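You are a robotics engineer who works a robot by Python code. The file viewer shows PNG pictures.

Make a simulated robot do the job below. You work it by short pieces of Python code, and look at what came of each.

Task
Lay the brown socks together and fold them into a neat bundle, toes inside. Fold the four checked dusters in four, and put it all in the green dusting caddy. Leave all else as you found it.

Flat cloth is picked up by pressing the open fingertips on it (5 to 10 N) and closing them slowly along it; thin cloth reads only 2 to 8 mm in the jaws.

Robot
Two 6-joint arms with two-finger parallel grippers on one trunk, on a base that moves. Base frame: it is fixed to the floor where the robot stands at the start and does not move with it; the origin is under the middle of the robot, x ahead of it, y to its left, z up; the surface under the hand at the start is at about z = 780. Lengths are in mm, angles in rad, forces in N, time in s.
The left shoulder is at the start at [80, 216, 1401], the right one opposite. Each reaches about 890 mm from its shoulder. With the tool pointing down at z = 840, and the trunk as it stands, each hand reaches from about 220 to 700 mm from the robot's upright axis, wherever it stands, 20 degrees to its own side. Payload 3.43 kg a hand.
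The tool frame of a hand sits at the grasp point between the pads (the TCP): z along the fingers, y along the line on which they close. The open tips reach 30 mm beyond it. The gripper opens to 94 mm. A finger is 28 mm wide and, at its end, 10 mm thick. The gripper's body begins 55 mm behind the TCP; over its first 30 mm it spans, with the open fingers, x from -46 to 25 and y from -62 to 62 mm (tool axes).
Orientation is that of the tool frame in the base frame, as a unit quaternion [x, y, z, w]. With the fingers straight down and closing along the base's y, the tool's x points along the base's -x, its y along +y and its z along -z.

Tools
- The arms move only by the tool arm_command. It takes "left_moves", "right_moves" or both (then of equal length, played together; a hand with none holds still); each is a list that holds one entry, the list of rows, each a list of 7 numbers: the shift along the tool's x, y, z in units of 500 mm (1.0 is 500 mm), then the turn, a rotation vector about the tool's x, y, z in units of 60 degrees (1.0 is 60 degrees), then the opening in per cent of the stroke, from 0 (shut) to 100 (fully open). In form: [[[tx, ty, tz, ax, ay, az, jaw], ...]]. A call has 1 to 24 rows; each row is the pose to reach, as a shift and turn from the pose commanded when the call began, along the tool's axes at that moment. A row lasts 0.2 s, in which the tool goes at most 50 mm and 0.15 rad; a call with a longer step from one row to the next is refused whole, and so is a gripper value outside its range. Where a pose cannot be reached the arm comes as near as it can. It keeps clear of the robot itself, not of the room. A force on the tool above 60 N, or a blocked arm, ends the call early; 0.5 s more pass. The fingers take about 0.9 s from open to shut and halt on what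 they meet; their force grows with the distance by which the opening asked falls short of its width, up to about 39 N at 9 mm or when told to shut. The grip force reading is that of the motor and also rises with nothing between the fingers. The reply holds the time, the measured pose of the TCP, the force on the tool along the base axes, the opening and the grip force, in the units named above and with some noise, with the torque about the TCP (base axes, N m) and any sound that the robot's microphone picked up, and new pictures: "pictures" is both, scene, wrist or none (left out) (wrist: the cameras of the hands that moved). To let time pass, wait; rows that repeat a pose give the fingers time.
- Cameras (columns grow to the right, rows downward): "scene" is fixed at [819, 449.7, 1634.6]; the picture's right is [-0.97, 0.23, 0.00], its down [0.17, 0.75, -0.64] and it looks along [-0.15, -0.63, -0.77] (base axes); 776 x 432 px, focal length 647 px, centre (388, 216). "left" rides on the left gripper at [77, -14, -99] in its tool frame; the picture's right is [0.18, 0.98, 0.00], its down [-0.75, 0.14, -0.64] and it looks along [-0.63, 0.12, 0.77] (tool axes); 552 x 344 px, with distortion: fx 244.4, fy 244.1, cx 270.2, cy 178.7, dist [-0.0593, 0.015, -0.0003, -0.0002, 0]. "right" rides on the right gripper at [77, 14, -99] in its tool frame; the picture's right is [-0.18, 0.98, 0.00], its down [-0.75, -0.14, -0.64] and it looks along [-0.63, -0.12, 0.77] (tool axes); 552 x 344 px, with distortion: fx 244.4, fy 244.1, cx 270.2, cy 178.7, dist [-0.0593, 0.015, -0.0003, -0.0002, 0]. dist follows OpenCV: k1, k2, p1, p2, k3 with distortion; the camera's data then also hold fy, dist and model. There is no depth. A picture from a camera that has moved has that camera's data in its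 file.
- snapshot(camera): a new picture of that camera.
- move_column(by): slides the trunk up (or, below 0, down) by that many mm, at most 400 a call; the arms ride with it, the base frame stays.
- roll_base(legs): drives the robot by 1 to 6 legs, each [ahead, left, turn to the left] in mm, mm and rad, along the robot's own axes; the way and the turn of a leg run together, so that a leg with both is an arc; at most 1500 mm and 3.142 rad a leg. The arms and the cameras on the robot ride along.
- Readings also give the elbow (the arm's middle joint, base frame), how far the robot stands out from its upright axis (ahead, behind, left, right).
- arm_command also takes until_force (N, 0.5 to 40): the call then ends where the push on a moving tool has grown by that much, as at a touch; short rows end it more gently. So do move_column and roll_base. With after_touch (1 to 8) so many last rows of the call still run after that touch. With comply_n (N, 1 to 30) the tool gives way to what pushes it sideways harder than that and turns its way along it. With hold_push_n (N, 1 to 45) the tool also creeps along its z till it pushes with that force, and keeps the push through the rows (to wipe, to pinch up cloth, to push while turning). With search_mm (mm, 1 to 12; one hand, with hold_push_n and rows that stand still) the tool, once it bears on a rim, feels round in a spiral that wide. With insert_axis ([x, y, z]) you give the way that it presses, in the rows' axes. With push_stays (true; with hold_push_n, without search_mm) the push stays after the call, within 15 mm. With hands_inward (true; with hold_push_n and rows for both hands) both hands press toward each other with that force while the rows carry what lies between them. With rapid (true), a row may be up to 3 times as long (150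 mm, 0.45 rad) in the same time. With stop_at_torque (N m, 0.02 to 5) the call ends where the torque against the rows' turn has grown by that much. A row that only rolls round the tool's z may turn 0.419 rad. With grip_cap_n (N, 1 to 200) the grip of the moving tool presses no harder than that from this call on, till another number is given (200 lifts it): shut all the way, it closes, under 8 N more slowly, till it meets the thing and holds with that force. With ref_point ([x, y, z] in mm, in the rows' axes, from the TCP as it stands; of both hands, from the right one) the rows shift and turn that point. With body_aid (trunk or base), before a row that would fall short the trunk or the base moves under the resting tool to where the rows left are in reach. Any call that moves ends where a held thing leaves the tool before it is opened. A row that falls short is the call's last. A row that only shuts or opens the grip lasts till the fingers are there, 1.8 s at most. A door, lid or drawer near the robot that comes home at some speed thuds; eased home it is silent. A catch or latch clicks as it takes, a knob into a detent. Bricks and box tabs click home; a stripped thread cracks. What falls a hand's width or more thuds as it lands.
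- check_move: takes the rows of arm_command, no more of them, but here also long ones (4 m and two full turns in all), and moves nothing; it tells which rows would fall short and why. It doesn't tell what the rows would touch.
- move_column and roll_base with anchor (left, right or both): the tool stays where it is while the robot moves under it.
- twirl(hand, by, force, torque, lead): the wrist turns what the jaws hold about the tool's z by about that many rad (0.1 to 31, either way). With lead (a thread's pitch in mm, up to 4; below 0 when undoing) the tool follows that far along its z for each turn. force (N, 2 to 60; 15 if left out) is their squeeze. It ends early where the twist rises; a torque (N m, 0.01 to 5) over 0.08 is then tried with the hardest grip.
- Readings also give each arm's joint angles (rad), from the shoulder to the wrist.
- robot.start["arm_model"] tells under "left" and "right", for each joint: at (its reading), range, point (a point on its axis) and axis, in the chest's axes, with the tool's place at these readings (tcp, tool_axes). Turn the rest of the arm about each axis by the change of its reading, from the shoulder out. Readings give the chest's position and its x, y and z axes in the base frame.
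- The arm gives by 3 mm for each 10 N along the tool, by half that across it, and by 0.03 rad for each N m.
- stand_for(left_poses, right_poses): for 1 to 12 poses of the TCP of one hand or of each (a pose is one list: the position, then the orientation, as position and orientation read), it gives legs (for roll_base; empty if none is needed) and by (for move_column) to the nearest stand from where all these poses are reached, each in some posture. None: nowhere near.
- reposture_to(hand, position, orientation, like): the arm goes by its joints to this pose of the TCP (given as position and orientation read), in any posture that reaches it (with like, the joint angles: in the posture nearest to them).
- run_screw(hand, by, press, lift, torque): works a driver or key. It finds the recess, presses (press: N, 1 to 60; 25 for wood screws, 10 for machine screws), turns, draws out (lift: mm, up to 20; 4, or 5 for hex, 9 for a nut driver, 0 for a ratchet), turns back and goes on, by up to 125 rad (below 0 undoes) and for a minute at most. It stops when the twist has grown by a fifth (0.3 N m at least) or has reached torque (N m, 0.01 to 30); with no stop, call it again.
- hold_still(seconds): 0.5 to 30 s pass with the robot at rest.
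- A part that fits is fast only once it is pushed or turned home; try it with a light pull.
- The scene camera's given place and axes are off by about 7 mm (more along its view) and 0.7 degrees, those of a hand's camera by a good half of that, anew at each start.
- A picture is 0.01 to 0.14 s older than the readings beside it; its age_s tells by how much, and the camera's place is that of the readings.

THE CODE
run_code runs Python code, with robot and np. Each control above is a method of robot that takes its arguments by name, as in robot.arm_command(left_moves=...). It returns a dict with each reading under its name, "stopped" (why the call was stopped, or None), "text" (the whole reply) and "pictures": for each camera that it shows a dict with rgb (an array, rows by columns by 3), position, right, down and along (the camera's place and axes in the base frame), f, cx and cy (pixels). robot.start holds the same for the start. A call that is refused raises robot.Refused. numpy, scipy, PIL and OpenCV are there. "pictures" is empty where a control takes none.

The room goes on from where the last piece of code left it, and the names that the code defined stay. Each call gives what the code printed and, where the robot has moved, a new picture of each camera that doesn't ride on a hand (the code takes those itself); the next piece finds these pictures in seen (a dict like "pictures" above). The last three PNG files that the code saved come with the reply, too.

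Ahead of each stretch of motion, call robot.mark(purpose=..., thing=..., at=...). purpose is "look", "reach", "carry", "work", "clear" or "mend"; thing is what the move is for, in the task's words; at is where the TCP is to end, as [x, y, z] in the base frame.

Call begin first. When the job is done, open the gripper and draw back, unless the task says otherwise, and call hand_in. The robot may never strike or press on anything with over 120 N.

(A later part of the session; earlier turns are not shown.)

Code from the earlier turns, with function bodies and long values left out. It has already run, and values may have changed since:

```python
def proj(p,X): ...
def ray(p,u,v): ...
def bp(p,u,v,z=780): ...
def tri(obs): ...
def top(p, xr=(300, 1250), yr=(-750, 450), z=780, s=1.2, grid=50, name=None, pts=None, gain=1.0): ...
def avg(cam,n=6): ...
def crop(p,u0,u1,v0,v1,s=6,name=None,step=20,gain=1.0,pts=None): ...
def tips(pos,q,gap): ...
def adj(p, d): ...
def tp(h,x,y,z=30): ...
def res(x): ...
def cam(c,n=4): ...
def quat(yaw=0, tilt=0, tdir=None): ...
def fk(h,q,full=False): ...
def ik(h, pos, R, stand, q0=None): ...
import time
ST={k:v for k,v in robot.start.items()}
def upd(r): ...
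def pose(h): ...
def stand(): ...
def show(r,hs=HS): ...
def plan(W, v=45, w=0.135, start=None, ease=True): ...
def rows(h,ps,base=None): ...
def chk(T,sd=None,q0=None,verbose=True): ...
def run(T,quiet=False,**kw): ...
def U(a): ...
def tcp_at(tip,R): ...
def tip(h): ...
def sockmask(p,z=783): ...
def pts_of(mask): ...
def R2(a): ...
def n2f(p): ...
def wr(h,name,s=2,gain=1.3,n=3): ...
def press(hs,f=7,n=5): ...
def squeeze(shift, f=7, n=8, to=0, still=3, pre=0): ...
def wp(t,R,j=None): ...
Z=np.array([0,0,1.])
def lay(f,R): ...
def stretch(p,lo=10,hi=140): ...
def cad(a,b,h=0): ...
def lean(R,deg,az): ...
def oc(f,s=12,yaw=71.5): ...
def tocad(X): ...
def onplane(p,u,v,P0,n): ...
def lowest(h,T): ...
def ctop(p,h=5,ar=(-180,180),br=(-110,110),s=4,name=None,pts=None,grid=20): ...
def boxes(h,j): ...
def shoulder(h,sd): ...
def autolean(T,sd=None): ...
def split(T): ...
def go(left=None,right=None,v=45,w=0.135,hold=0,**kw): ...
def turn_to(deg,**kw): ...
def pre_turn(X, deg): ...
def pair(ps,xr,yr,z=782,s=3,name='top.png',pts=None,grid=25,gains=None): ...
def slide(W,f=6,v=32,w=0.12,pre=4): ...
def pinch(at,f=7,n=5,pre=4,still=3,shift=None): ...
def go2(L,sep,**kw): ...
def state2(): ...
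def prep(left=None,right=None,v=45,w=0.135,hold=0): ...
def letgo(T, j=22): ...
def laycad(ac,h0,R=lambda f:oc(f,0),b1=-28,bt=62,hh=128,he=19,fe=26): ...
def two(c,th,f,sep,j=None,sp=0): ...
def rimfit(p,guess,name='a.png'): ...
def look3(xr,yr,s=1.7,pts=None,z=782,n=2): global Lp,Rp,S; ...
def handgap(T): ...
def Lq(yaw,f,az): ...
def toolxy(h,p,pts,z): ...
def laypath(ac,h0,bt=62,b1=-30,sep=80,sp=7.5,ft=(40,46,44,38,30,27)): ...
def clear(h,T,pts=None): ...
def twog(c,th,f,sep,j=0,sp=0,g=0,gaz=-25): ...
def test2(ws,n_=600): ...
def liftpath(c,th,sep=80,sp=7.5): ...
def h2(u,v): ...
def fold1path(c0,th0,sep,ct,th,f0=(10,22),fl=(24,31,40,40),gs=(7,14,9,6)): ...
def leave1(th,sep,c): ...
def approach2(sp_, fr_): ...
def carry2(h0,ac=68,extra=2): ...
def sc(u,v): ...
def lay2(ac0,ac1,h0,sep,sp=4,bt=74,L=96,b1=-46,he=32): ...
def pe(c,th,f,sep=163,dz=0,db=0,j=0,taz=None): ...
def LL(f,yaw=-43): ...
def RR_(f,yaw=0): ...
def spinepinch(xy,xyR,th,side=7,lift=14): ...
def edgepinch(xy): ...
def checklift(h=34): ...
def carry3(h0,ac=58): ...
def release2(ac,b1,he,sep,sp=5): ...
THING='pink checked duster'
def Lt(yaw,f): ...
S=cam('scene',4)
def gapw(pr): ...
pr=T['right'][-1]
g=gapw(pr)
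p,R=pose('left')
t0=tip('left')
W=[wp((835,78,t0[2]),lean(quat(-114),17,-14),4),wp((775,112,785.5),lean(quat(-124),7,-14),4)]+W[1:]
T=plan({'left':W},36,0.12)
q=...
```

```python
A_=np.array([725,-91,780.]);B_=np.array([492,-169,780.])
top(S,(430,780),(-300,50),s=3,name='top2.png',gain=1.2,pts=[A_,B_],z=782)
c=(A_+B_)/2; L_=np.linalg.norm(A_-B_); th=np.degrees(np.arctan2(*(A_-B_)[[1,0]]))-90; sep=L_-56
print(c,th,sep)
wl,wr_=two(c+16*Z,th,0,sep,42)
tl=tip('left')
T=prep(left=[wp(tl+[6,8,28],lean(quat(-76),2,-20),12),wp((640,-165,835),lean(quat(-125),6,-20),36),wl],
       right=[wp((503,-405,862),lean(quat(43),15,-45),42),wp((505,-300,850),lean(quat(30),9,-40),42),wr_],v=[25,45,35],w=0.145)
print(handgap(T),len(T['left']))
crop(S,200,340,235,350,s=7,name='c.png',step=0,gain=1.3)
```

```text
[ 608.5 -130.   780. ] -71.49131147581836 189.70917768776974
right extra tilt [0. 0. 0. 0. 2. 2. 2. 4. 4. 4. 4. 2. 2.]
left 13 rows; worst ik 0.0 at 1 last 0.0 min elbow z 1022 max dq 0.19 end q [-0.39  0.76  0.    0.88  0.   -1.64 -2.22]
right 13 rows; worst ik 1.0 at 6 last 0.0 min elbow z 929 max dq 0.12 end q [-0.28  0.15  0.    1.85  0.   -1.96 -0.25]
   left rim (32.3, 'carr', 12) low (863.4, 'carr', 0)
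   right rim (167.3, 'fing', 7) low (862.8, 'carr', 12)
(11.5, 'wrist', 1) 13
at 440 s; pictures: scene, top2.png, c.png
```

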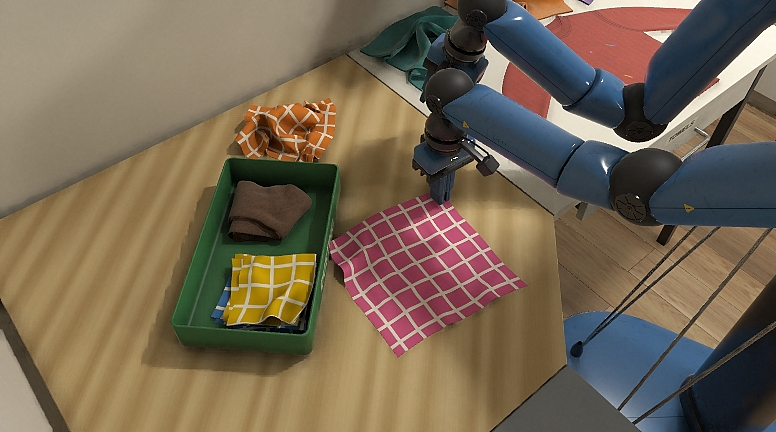

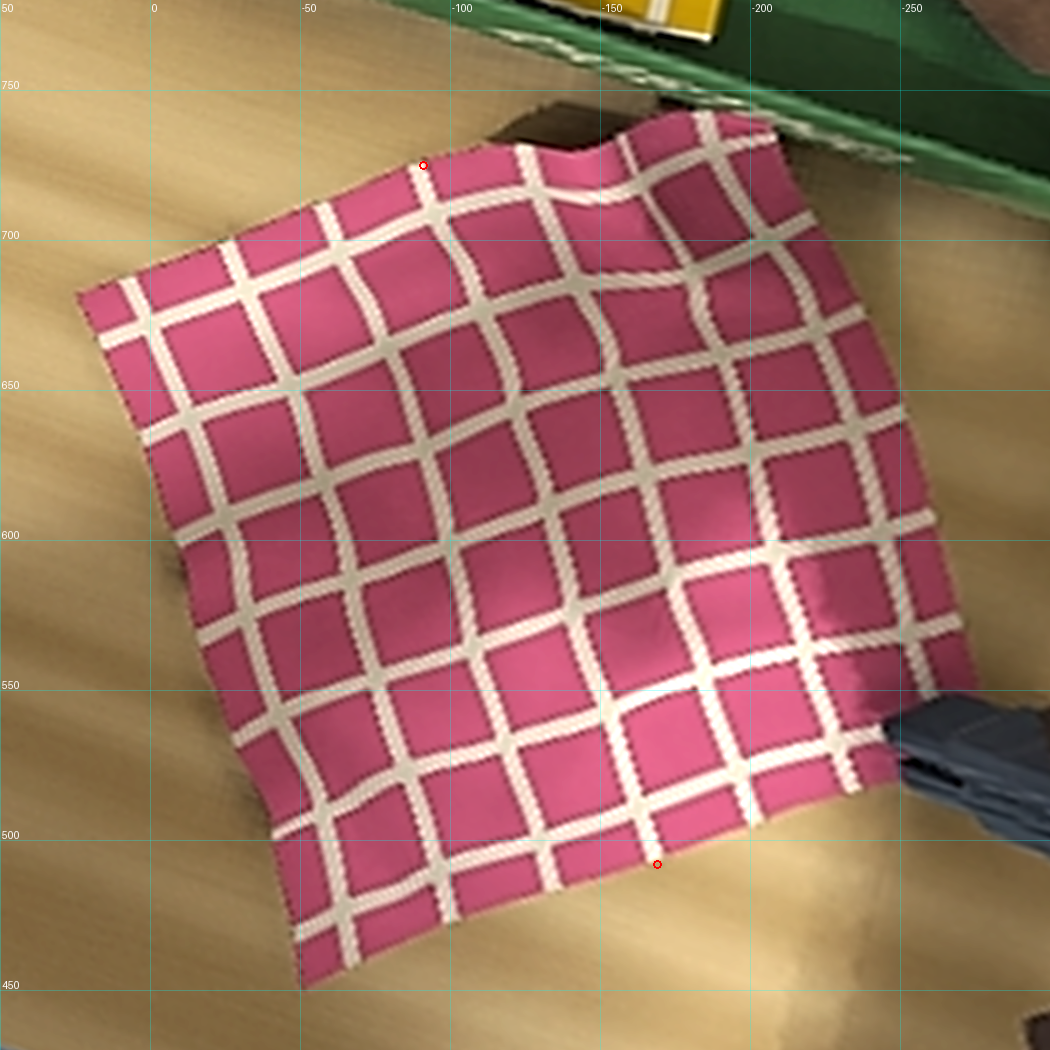

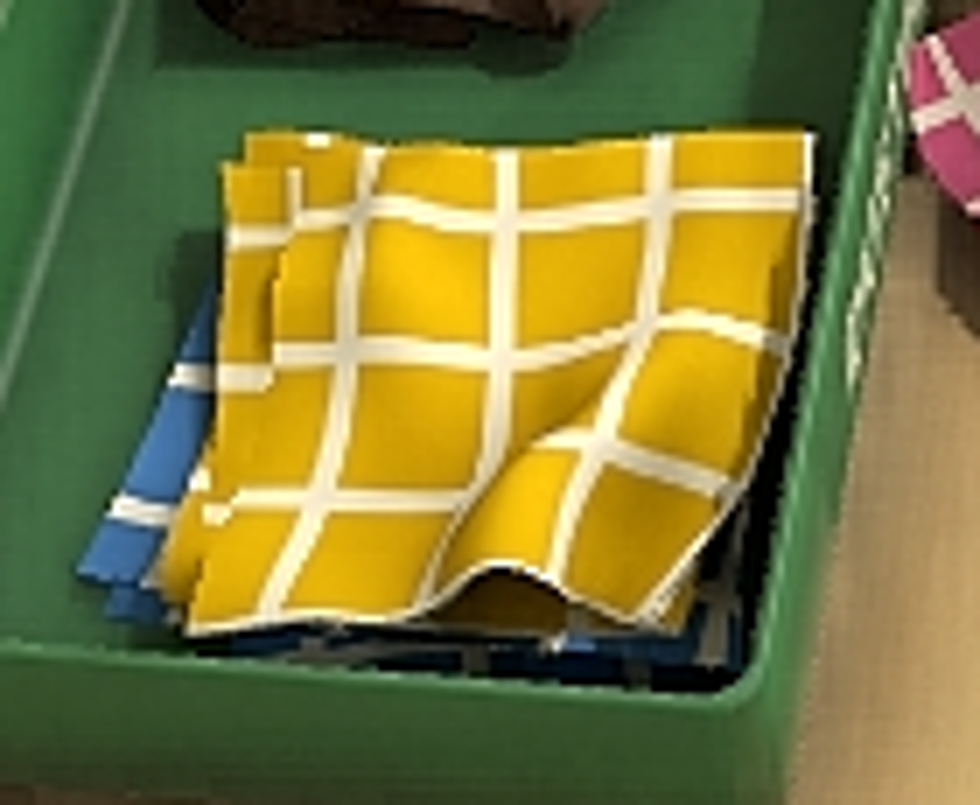

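```python
robot.mark(purpose='reach',thing=THING,at=list(map(float,wl[0])))
run(T); time.sleep(0.3)
Lp=wr('left','l.png'); Rp=wr('right','r.png',gain=1.6)
for h,p in (('left',Lp),('right',Rp)): print(h,tip(h))
S=cam('scene',3)
pair([Lp,Rp],(440,780),(-230,-30),s=3,pts=[tip('left'),tip('right')],gains=[1.1,1.5])
```

```text
t 444.1 stopped: None chest [  83.5   39.3  -12.1 1285.2]
  left [698.2, -101.1, 823.5] F [1.6, 0.0, -0.1] gap 41.8 gf 0.0 q [-0.387, 0.759, 0.0, 0.867, -0.002, -1.632, -2.22] el [435.0, 78.0, 1048.0]
  right [518.3, -160.7, 825.8] F [-1.7, -0.8, -0.7] gap 42.8 gf 0.0 q [-0.279, 0.152, 0.0, 1.848, 0.0, -1.963, -0.25] el [208.0, -182.0, 933.0]
  | left joints allow a turn about the tool's z of: [0.698, -5.236] | right joints allow a turn about the tool's z of: [3.142, -2.618]
left [ 698.17 -100.92  793.5 ]
right [ 519.33 -160.66  795.82]
at 444 s; pictures: scene, l.png, r.png, top.png
```

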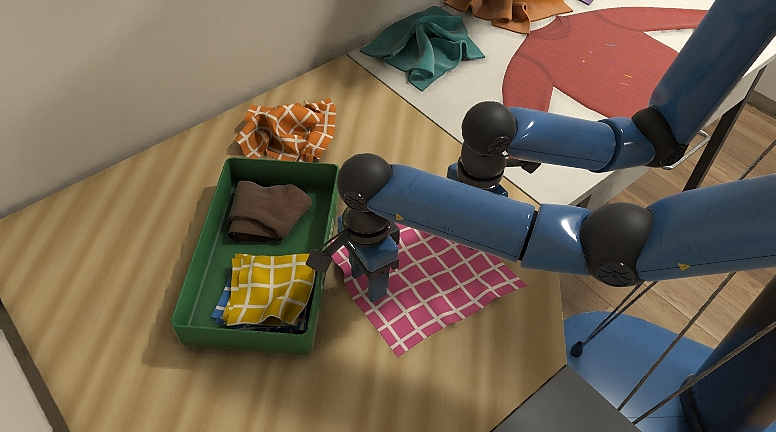

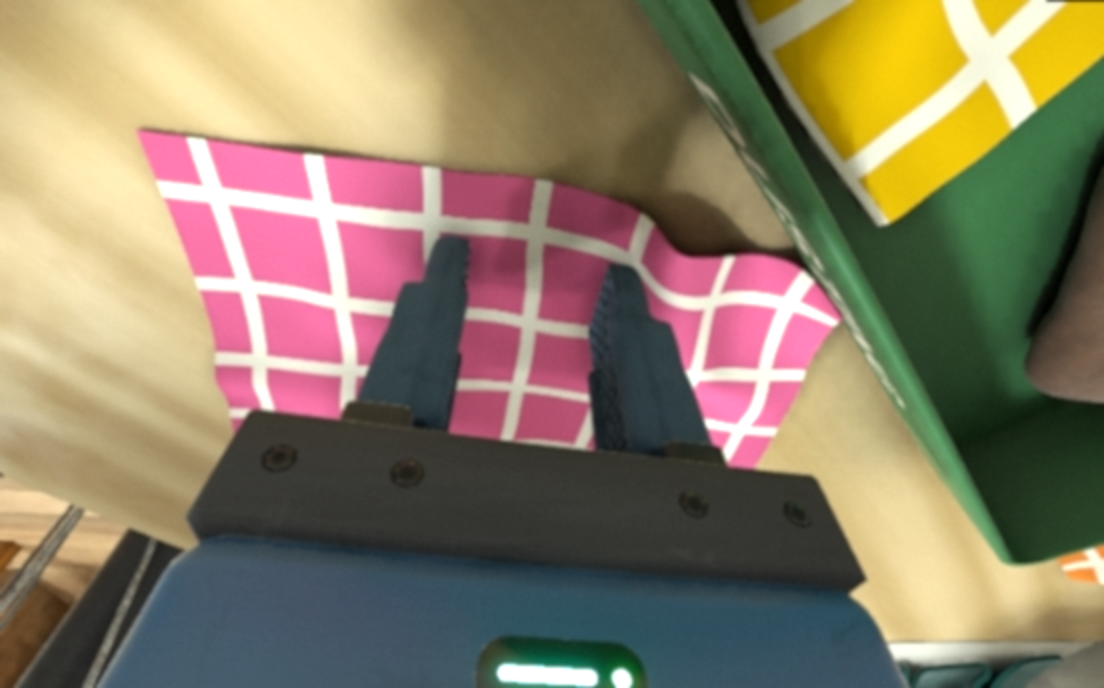

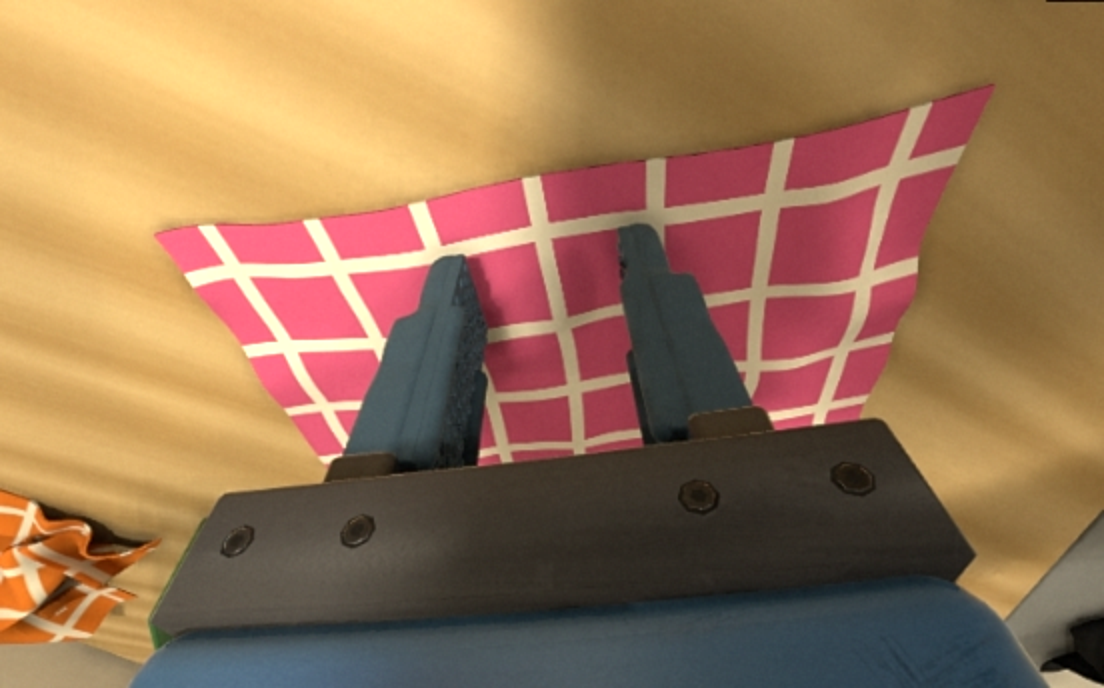

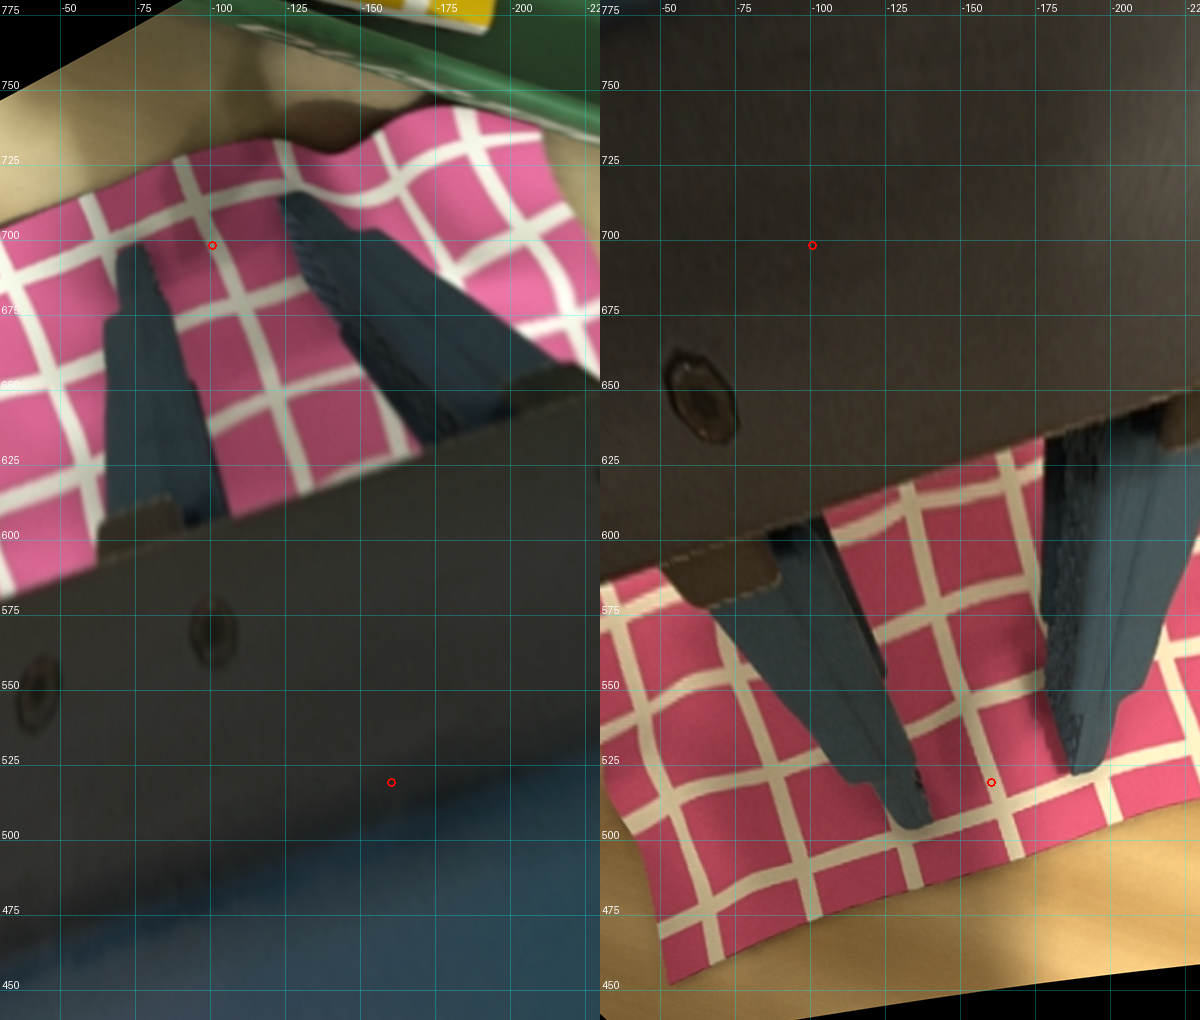

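```python
robot.mark(purpose='work',thing=THING,at=[699.5,-100.5,812])
r=pinch({'left':[699.5,-100.4,815],'right':[518.5,-160.5,815]},f=7,n=5,pre=4,still=3)
time.sleep(0.3)
Lp=wr('left','l.png'); Rp=wr('right','r.png',gain=1.6)
c,th,sep=state2(); print(c,th,sep)
```

```text
t 452.7 stopped: None chest [  81.9   39.9  -12.1 1285.2]
  left [699.3, -100.9, 811.5] F [-1.2, -0.1, 7.6] gap 5.1 gf 7.2 q [-0.386, 0.77, 0.0, 0.808, -0.002, -1.578, -2.222] el [437.0, 77.0, 1051.0]
  right [518.4, -160.1, 811.9] F [-0.5, -0.1, 7.3] gap 2.4 gf 39.2 q [-0.279, 0.143, 0.0, 1.81, -0.002, -1.92, -0.25] el [205.0, -182.0, 932.0]
  | left joints allow a turn about the tool's z of: [0.698, -5.236] | right joints allow a turn about the tool's z of: [3.142, -2.618]
[ 609.39 -130.47  781.71] -71.76216813671661 189.43028636841467
at 453 s; pictures: scene, l.png, r.png
```

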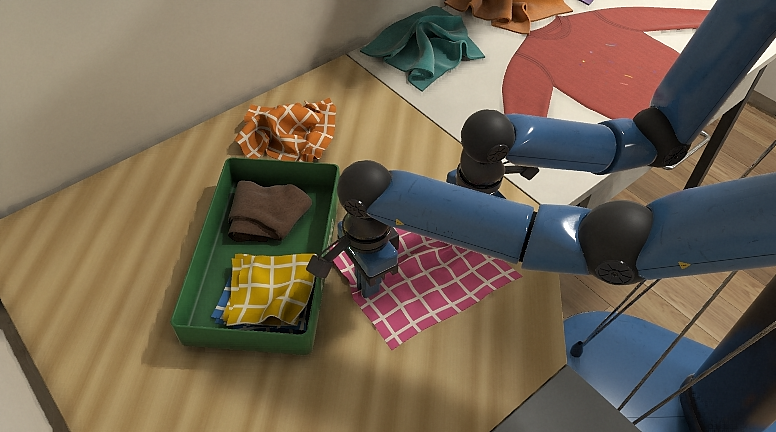

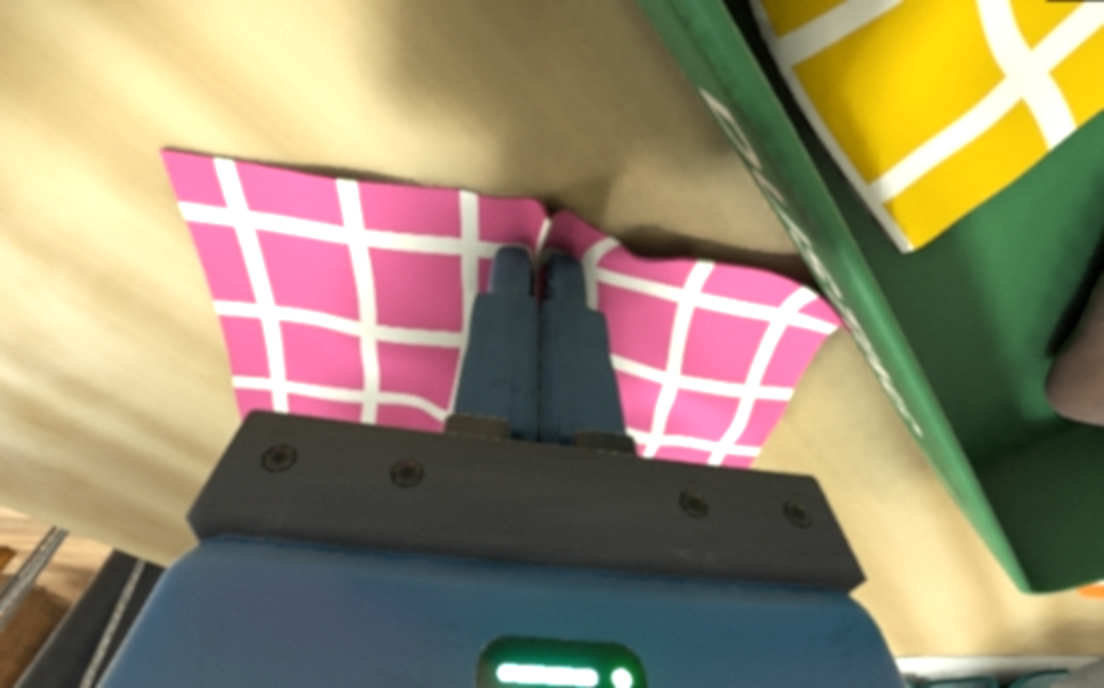

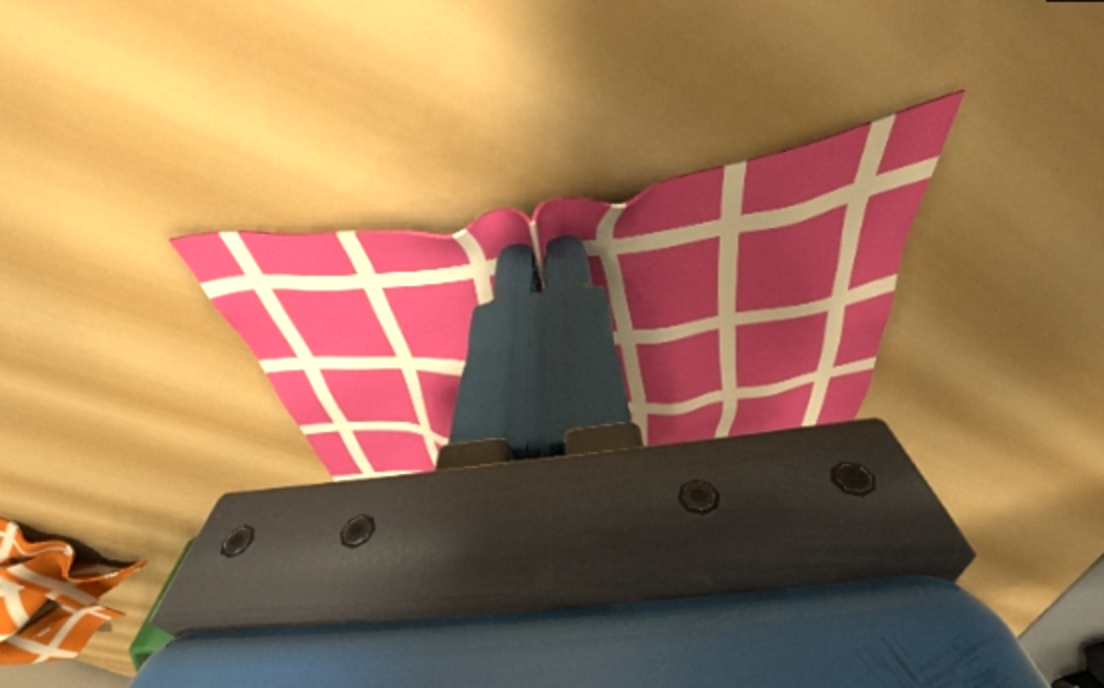

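```python
r=robot.snapshot(camera='left'); print({k:v for k,v in r.items() if 'gap' in k or 'gripper_force' in k}); 
ws=fold1path(c,th,sep,(640,-185),-48)
print(test2(ws[:3]))
for w in ws: print(w[0][0].round(),w[1][0].round())
```

```text
{}
((87.2, 'wrist', 3), (48.0, 'body', 0), (147.7, 'fing', 7), 'every row is in reach')
[694. -95. 869.] [ 514. -155.  869.]
[692. -92. 935.] [ 519. -174.  935.]
[ 701. -113.  938.] [ 559. -241.  938.]
[ 696. -107.  914.] [ 554. -235.  914.]
[662. -66. 872.] [ 520. -194.  872.]
[628. -29. 827.] [ 486. -157.  827.]
[613. -12. 813.] [ 470. -140.  813.]
at 453 s; pictures: scene
```

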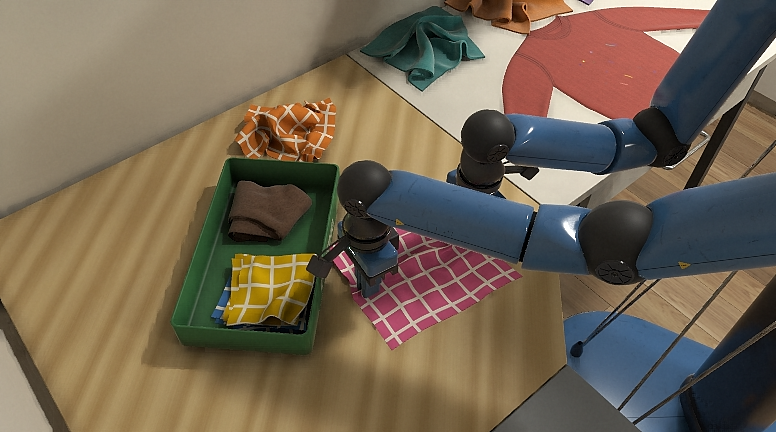

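```python
robot.mark(purpose='work',thing=THING,at=list(map(float,ws[2][0][0])))
T=prep(left=[w[0] for w in ws[:3]],right=[w[1] for w in ws[:3]],v=[24,32,32],w=0.11)
print(handgap(T))
run(T); time.sleep(0.6)
Lp=wr('left','l.png'); Rp=wr('right','r.png',gain=1.6)
S=cam('scene',3); crop(S,280,560,120,380,s=4,name='c.png',step=0,gain=1.3)
```

```text
right extra tilt [0. 0. 0. 0. 2. 0. 0. 0. 0. 0.]
left 10 rows; worst ik 0.0 at 9 last 0.0 min elbow z 975 max dq 0.2 end q [-0.39  0.5   0.    1.6   0.04 -1.55 -1.82]
right 10 rows; worst ik 0.9 at 3 last 0.0 min elbow z 929 max dq 0.15 end q [-0.25  0.16  0.    2.12 -0.36 -1.83 -0.85]
   left rim (42.2, 'body', 0) low (860.5, 'carr', 0)
   right rim (147.7, 'fing', 9) low (859.9, 'carr', 0)
(87.5, 'wrist', 3)
t 455.8 stopped: None chest [  83.5   39.4  -12.1 1285.2]
  left [701.3, -112.9, 933.7] F [-0.3, -1.3, 0.1] gap 2.0 gf 39.1 q [-0.384, 0.49, 0.0, 1.6, 0.047, -1.545, -1.826] el [375.0, 120.0, 983.0]
  right [559.5, -243.0, 934.4] F [-1.5, 0.3, -1.6] gap 2.4 gf 38.6 q [-0.239, 0.157, 0.0, 2.117, -0.349, -1.822, -0.85] el [210.0, -185.0, 933.0]
  | left joints allow a turn about the tool's z of: [1.047, -4.712] | right joints allow a turn about the tool's z of: [3.84, -2.094]
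at 457 s; pictures: scene, l.png, r.png, c.png
```

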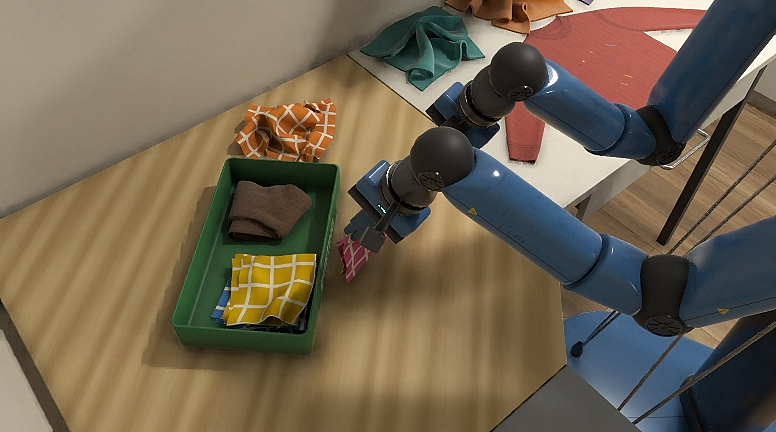

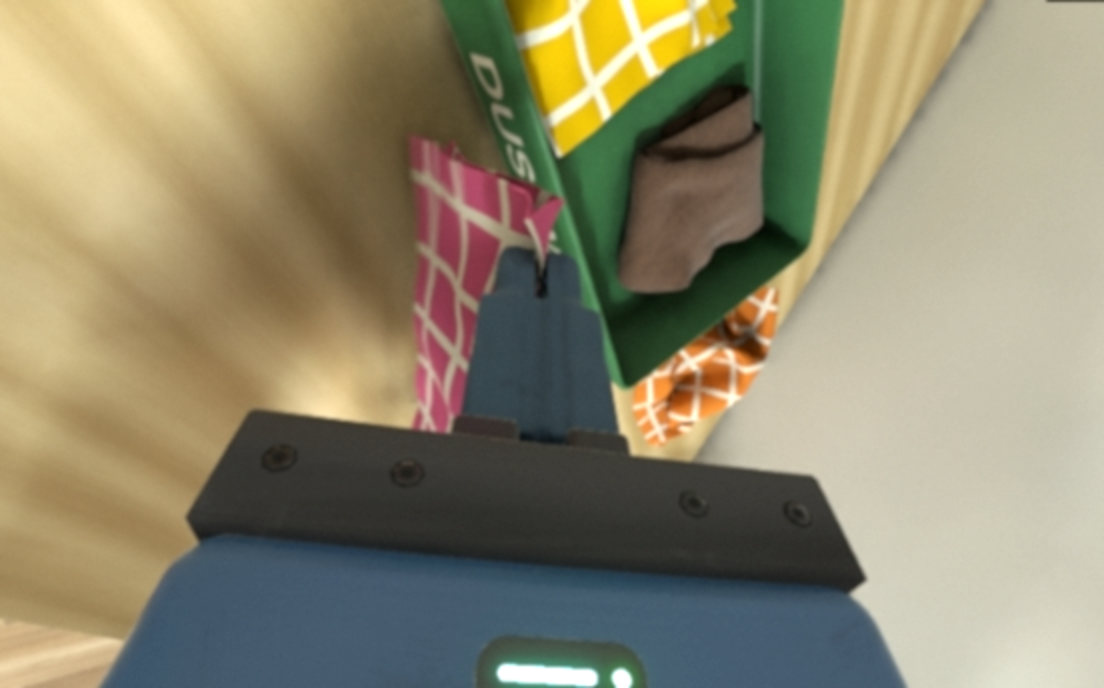

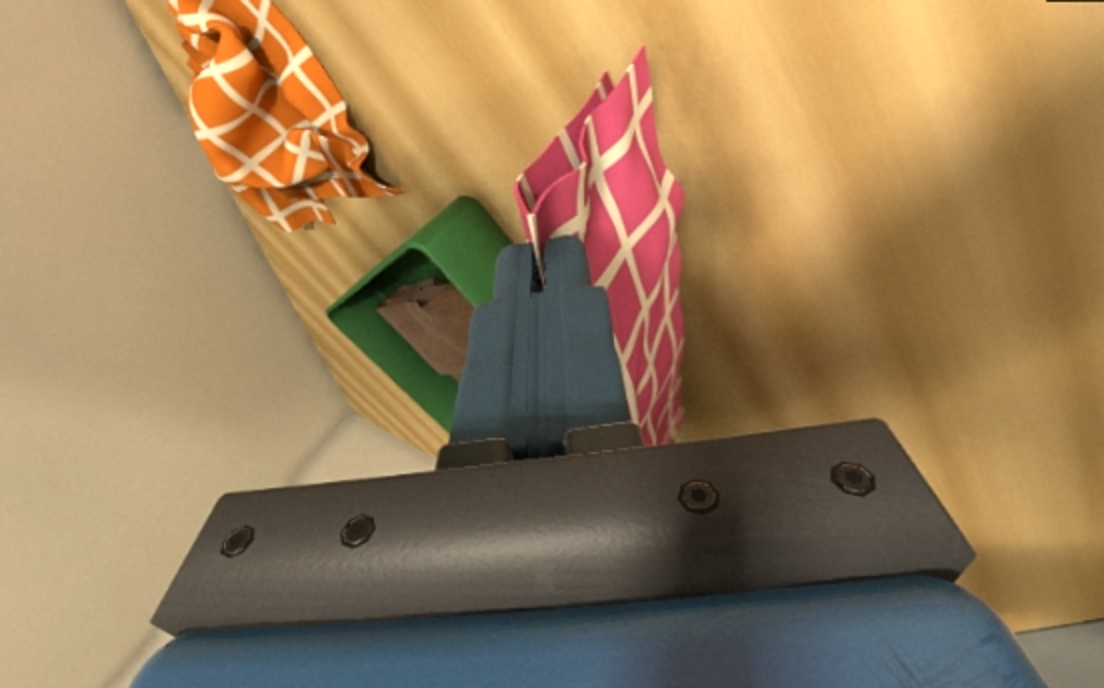

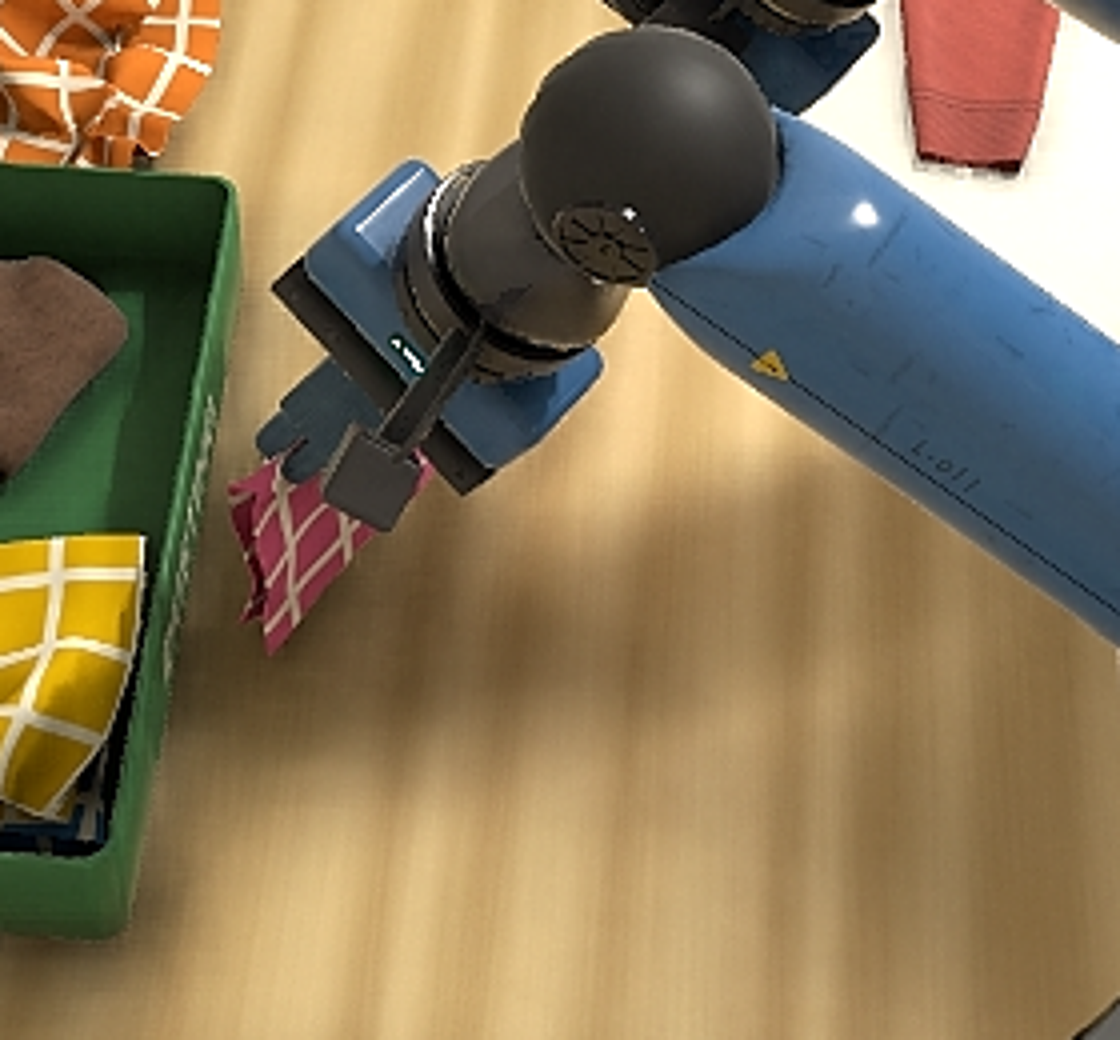

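```python
print(tri([(Lp,*h2(412,138)),(S,347.6,283.3)]))
print(tri([(Lp,*h2(455,146)),(S,340.4,274.8)]))
print(tip('left'),tip('right'))
for z in (790,800): print(z,bp(Rp,*h2(645,48),z),bp(Rp,*h2(608,73),z))
```

```text
(array([ 728.71, -110.68,  792.95]), [np.float64(0.678098839260413), np.float64(0.6780988392606314)])
(array([ 738.32, -121.68,  805.32]), [np.float64(1.8430786131743928), np.float64(1.843078613174424)])
[ 713.39 -122.78  908.08] [ 571.7  -252.58  908.72]
790 [ 559.93 -280.35  790.  ] [ 578.26 -287.94  790.  ]
800 [ 555.23 -279.17  800.  ] [ 572.7  -286.41  800.  ]
at 457 s; pictures: none, as the robot has not moved
```

```python
robot.mark(purpose='work',thing=THING,at=list(map(float,ws[-1][0][0])))
T=prep(left=[w[0] for w in ws[3:]],right=[w[1] for w in ws[3:]],v=28,w=0.11); print(handgap(T))
r=run(T); assert not r['stopped']
c,th,sep=state2(); print(c,th,sep)
wl=leave1(th,sep,c)
robot.mark(purpose='clear',thing=THING,at=list(map(float,wl[-1][0][0])))
T=prep(left=[w[0] for w in wl],right=[w[1] for w in wl],v=[14,28],w=0.11)
run(letgo(T,15)); time.sleep(0.4)
look3((440,780),(-300,40),s=1.5)
Lp=wr('left','l.png'); Rp=wr('right','r.png',gain=1.6)
```

```text
left 8 rows; worst ik 0.0 at 7 last 0.0 min elbow z 923 max dq 0.11 end q [-0.22 -0.01  0.    1.84  0.28 -1.19 -1.99]
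right 8 rows; worst ik 0.0 at 5 last 0.0 min elbow z 921 max dq 0.11 end q [-0.71 -0.14  0.    1.98 -0.68 -1.63 -0.35]
   left rim (63.1, 'fing', 1) low (815.3, 'body', 7)
   right rim (142.7, 'fing', 0) low (815.3, 'body', 7)
(90.8, 'wrist', 1)
t 459.5 stopped: None chest [  83.7   39.3  -12.1 1285.2]
  left [613.7, -10.9, 812.5] F [-0.4, -3.8, 0.1] gap 2.0 gf 39.5 q [-0.22, -0.005, 0.0, 1.841, 0.279, -1.196, -1.995] el [238.0, 219.0, 923.0]
  right [469.9, -139.8, 812.8] F [0.0, 1.3, -1.0] gap 2.4 gf 39.3 q [-0.716, -0.138, 0.0, 1.977, -0.679, -1.634, -0.342] el [105.0, -195.0, 921.0]
  | left joints allow a turn about the tool's z of: [0.873, -4.887] | right joints allow a turn about the tool's z of: [3.316, -2.618]
[554.68 -89.71 789.67] -48.104673223718315 193.04988780830837
left 4 rows; worst ik 0.0 at 2 last 0.0 min elbow z 922 max dq 0.19 end q [-0.22  0.03  0.    2.    0.21 -1.51 -1.94]
right 4 rows; worst ik 0.0 at 3 last 0.0 min elbow z 921 max dq 0.11 end q [-0.73 -0.1   0.    2.13 -0.57 -1.85 -0.43]
   left rim (149.7, 'fing', 0) low (817.1, 'body', 0)
   right rim (245.1, 'fing', 0) low (817.2, 'body', 0)
t 461.5 stopped: None chest [  83.4   39.5  -12.1 1285.2]
  left [594.5, 9.1, 857.3] F [-0.5, -3.5, -0.3] gap 24.1 gf 0.1 q [-0.22, 0.019, 0.0, 2.009, 0.208, -1.504, -1.937] el [247.0, 215.0, 924.1]
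  right [452.3, -119.2, 857.3] F [0.0, -0.1, 0.8] gap 24.1 gf 0.1 q [-0.73, -0.096, 0.0, 2.133, -0.574, -1.855, -0.431] el [119.0, -187.0, 921.0]
  | left joints allow a turn about the tool's z of: [1.047, -4.887] | right joints allow a turn about the tool's z of: [3.316, -2.443]
at 462 s; pictures: scene, top.png, l.png, r.png
```

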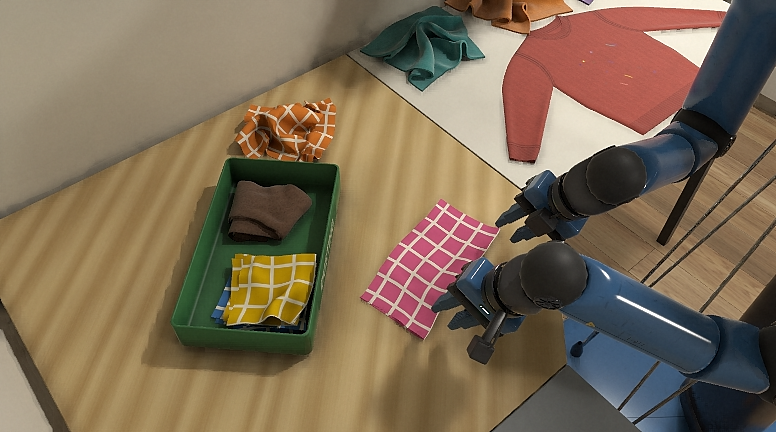

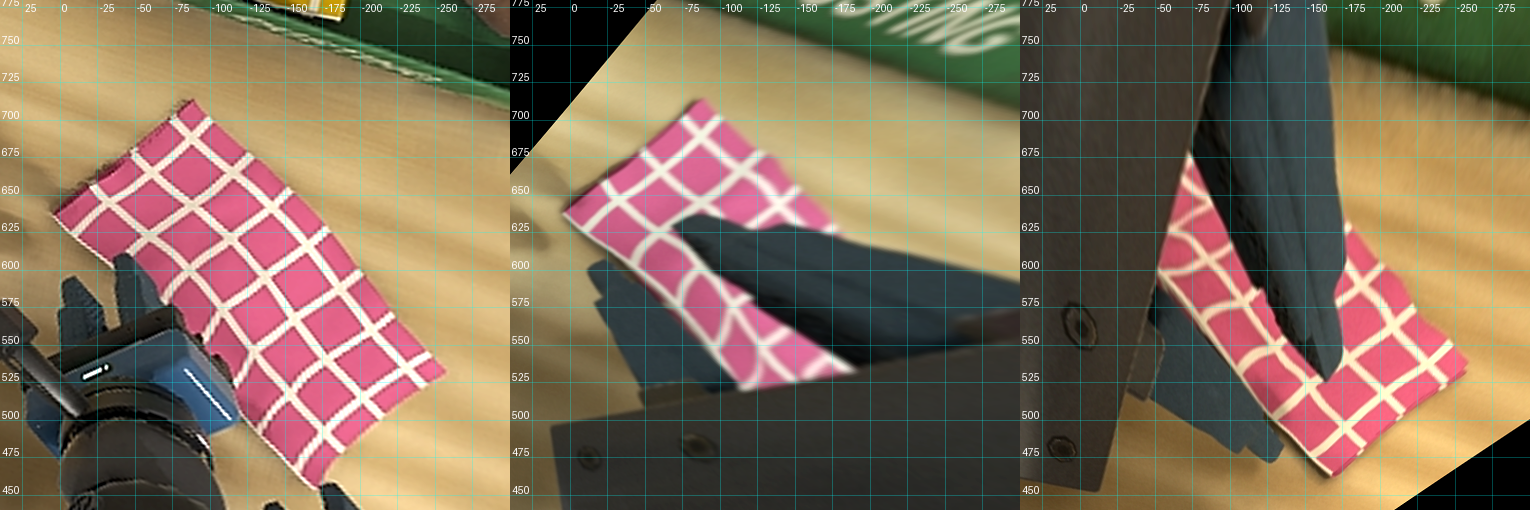

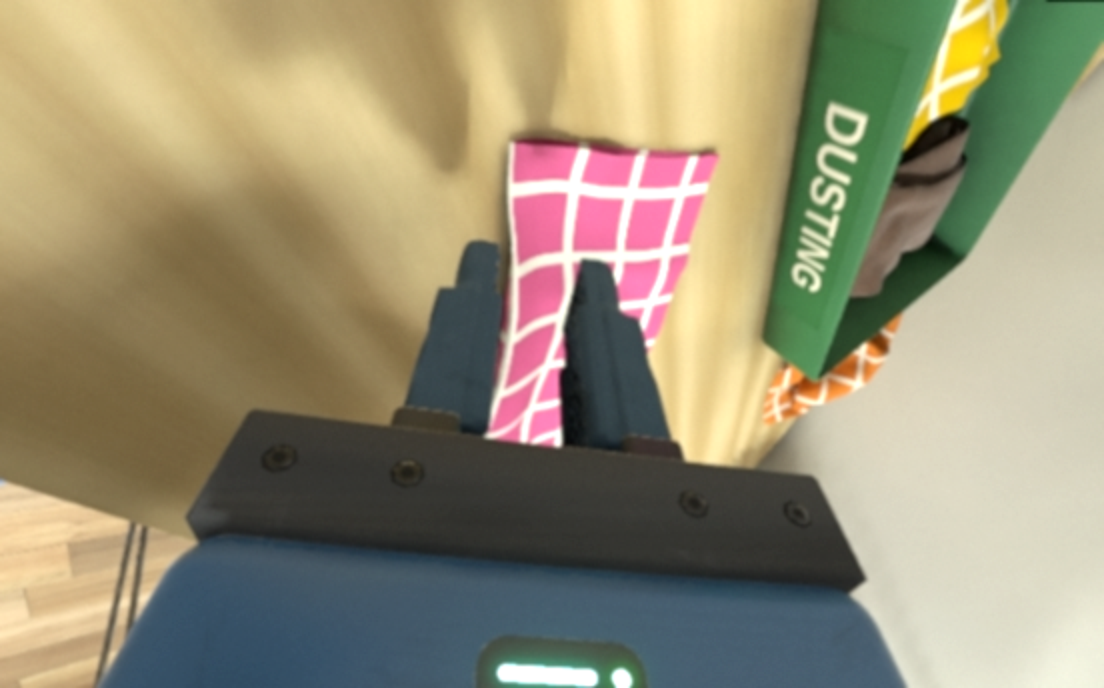

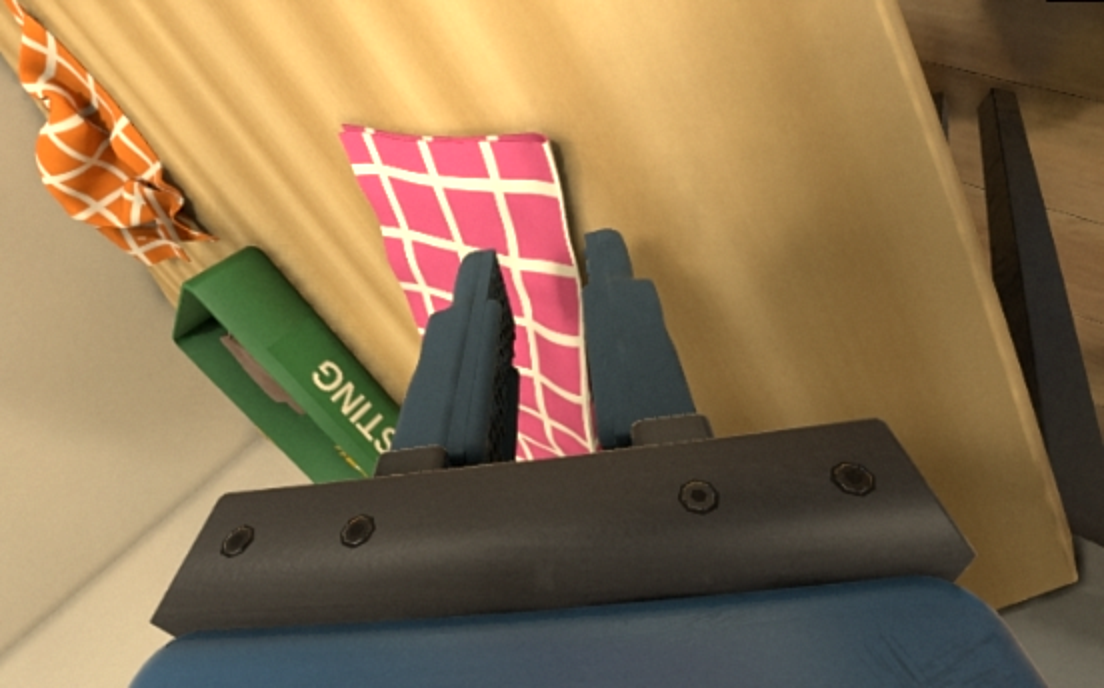

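```python
pair([S,Lp,Rp],(500,680),(-220,-40),z=785,s=3,pts=[(627,-177),(550,-88)],gains=[1.2,1.1,1.5])
```

```text
at 462 s; pictures: top.png
```

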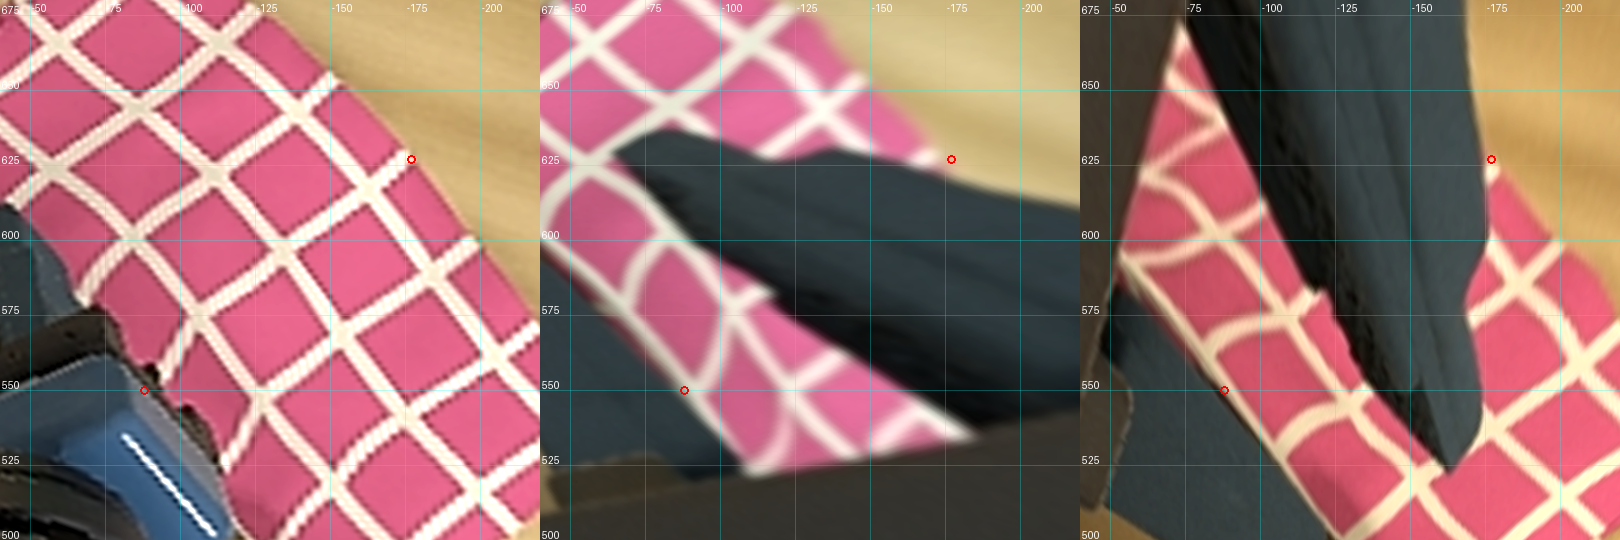

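```python
T,th2,d2=approach2((556,-84),(627,-176))
robot.mark(purpose='reach',thing=THING,at=list(map(float,T['left'][-1][0])))
run(T); time.sleep(0.4)
Lp=wr('left','l.png'); Rp=wr('right','r.png',gain=1.6)
pair([Lp,Rp],(500,680),(-220,-40),z=785,s=3,pts=[tip('left'),tip('right')],gains=[1.1,1.5])
print(tip('left'),tip('right'))
```

```text
left 13 rows; worst ik 0.0 at 7 last 0.0 min elbow z 924 max dq 0.17 end q [-0.53  0.36  0.    1.55  0.   -1.89 -0.17]
right 13 rows; worst ik 0.0 at 0 last 0.0 min elbow z 921 max dq 0.2 end q [-0.23  0.47  0.    1.4   0.04 -1.89 -2.2 ]
   left rim (155.0, 'body', 12) low (863.4, 'carr', 12)
   right rim (70.3, 'cam', 12) low (869.0, 'carr', 12)
(10.1, 'wrist', 12) 37.65877418863584
t 464.6 stopped: None chest [  83.5   39.2  -12.1 1285.2]
  left [561.1, -90.6, 825.4] F [0.1, -1.0, -1.7] gap 50.0 gf 0.0 q [-0.525, 0.365, 0.0, 1.546, 0.01, -1.887, -0.171] el [328.0, 124.0, 960.0]
  right [623.0, -171.5, 831.1] F [0.1, -0.9, 0.0] gap 49.3 gf 0.0 q [-0.229, 0.469, 0.0, 1.396, 0.04, -1.892, -2.201] el [314.0, -185.0, 979.0]
  | left joints allow a turn about the tool's z of: [2.793, -3.142] | right joints allow a turn about the tool's z of: [2.443, -0.698]
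[561.37 -91.27 795.41] [ 622.24 -170.33  801.13]
at 465 s; pictures: scene, l.png, r.png, top.png
```

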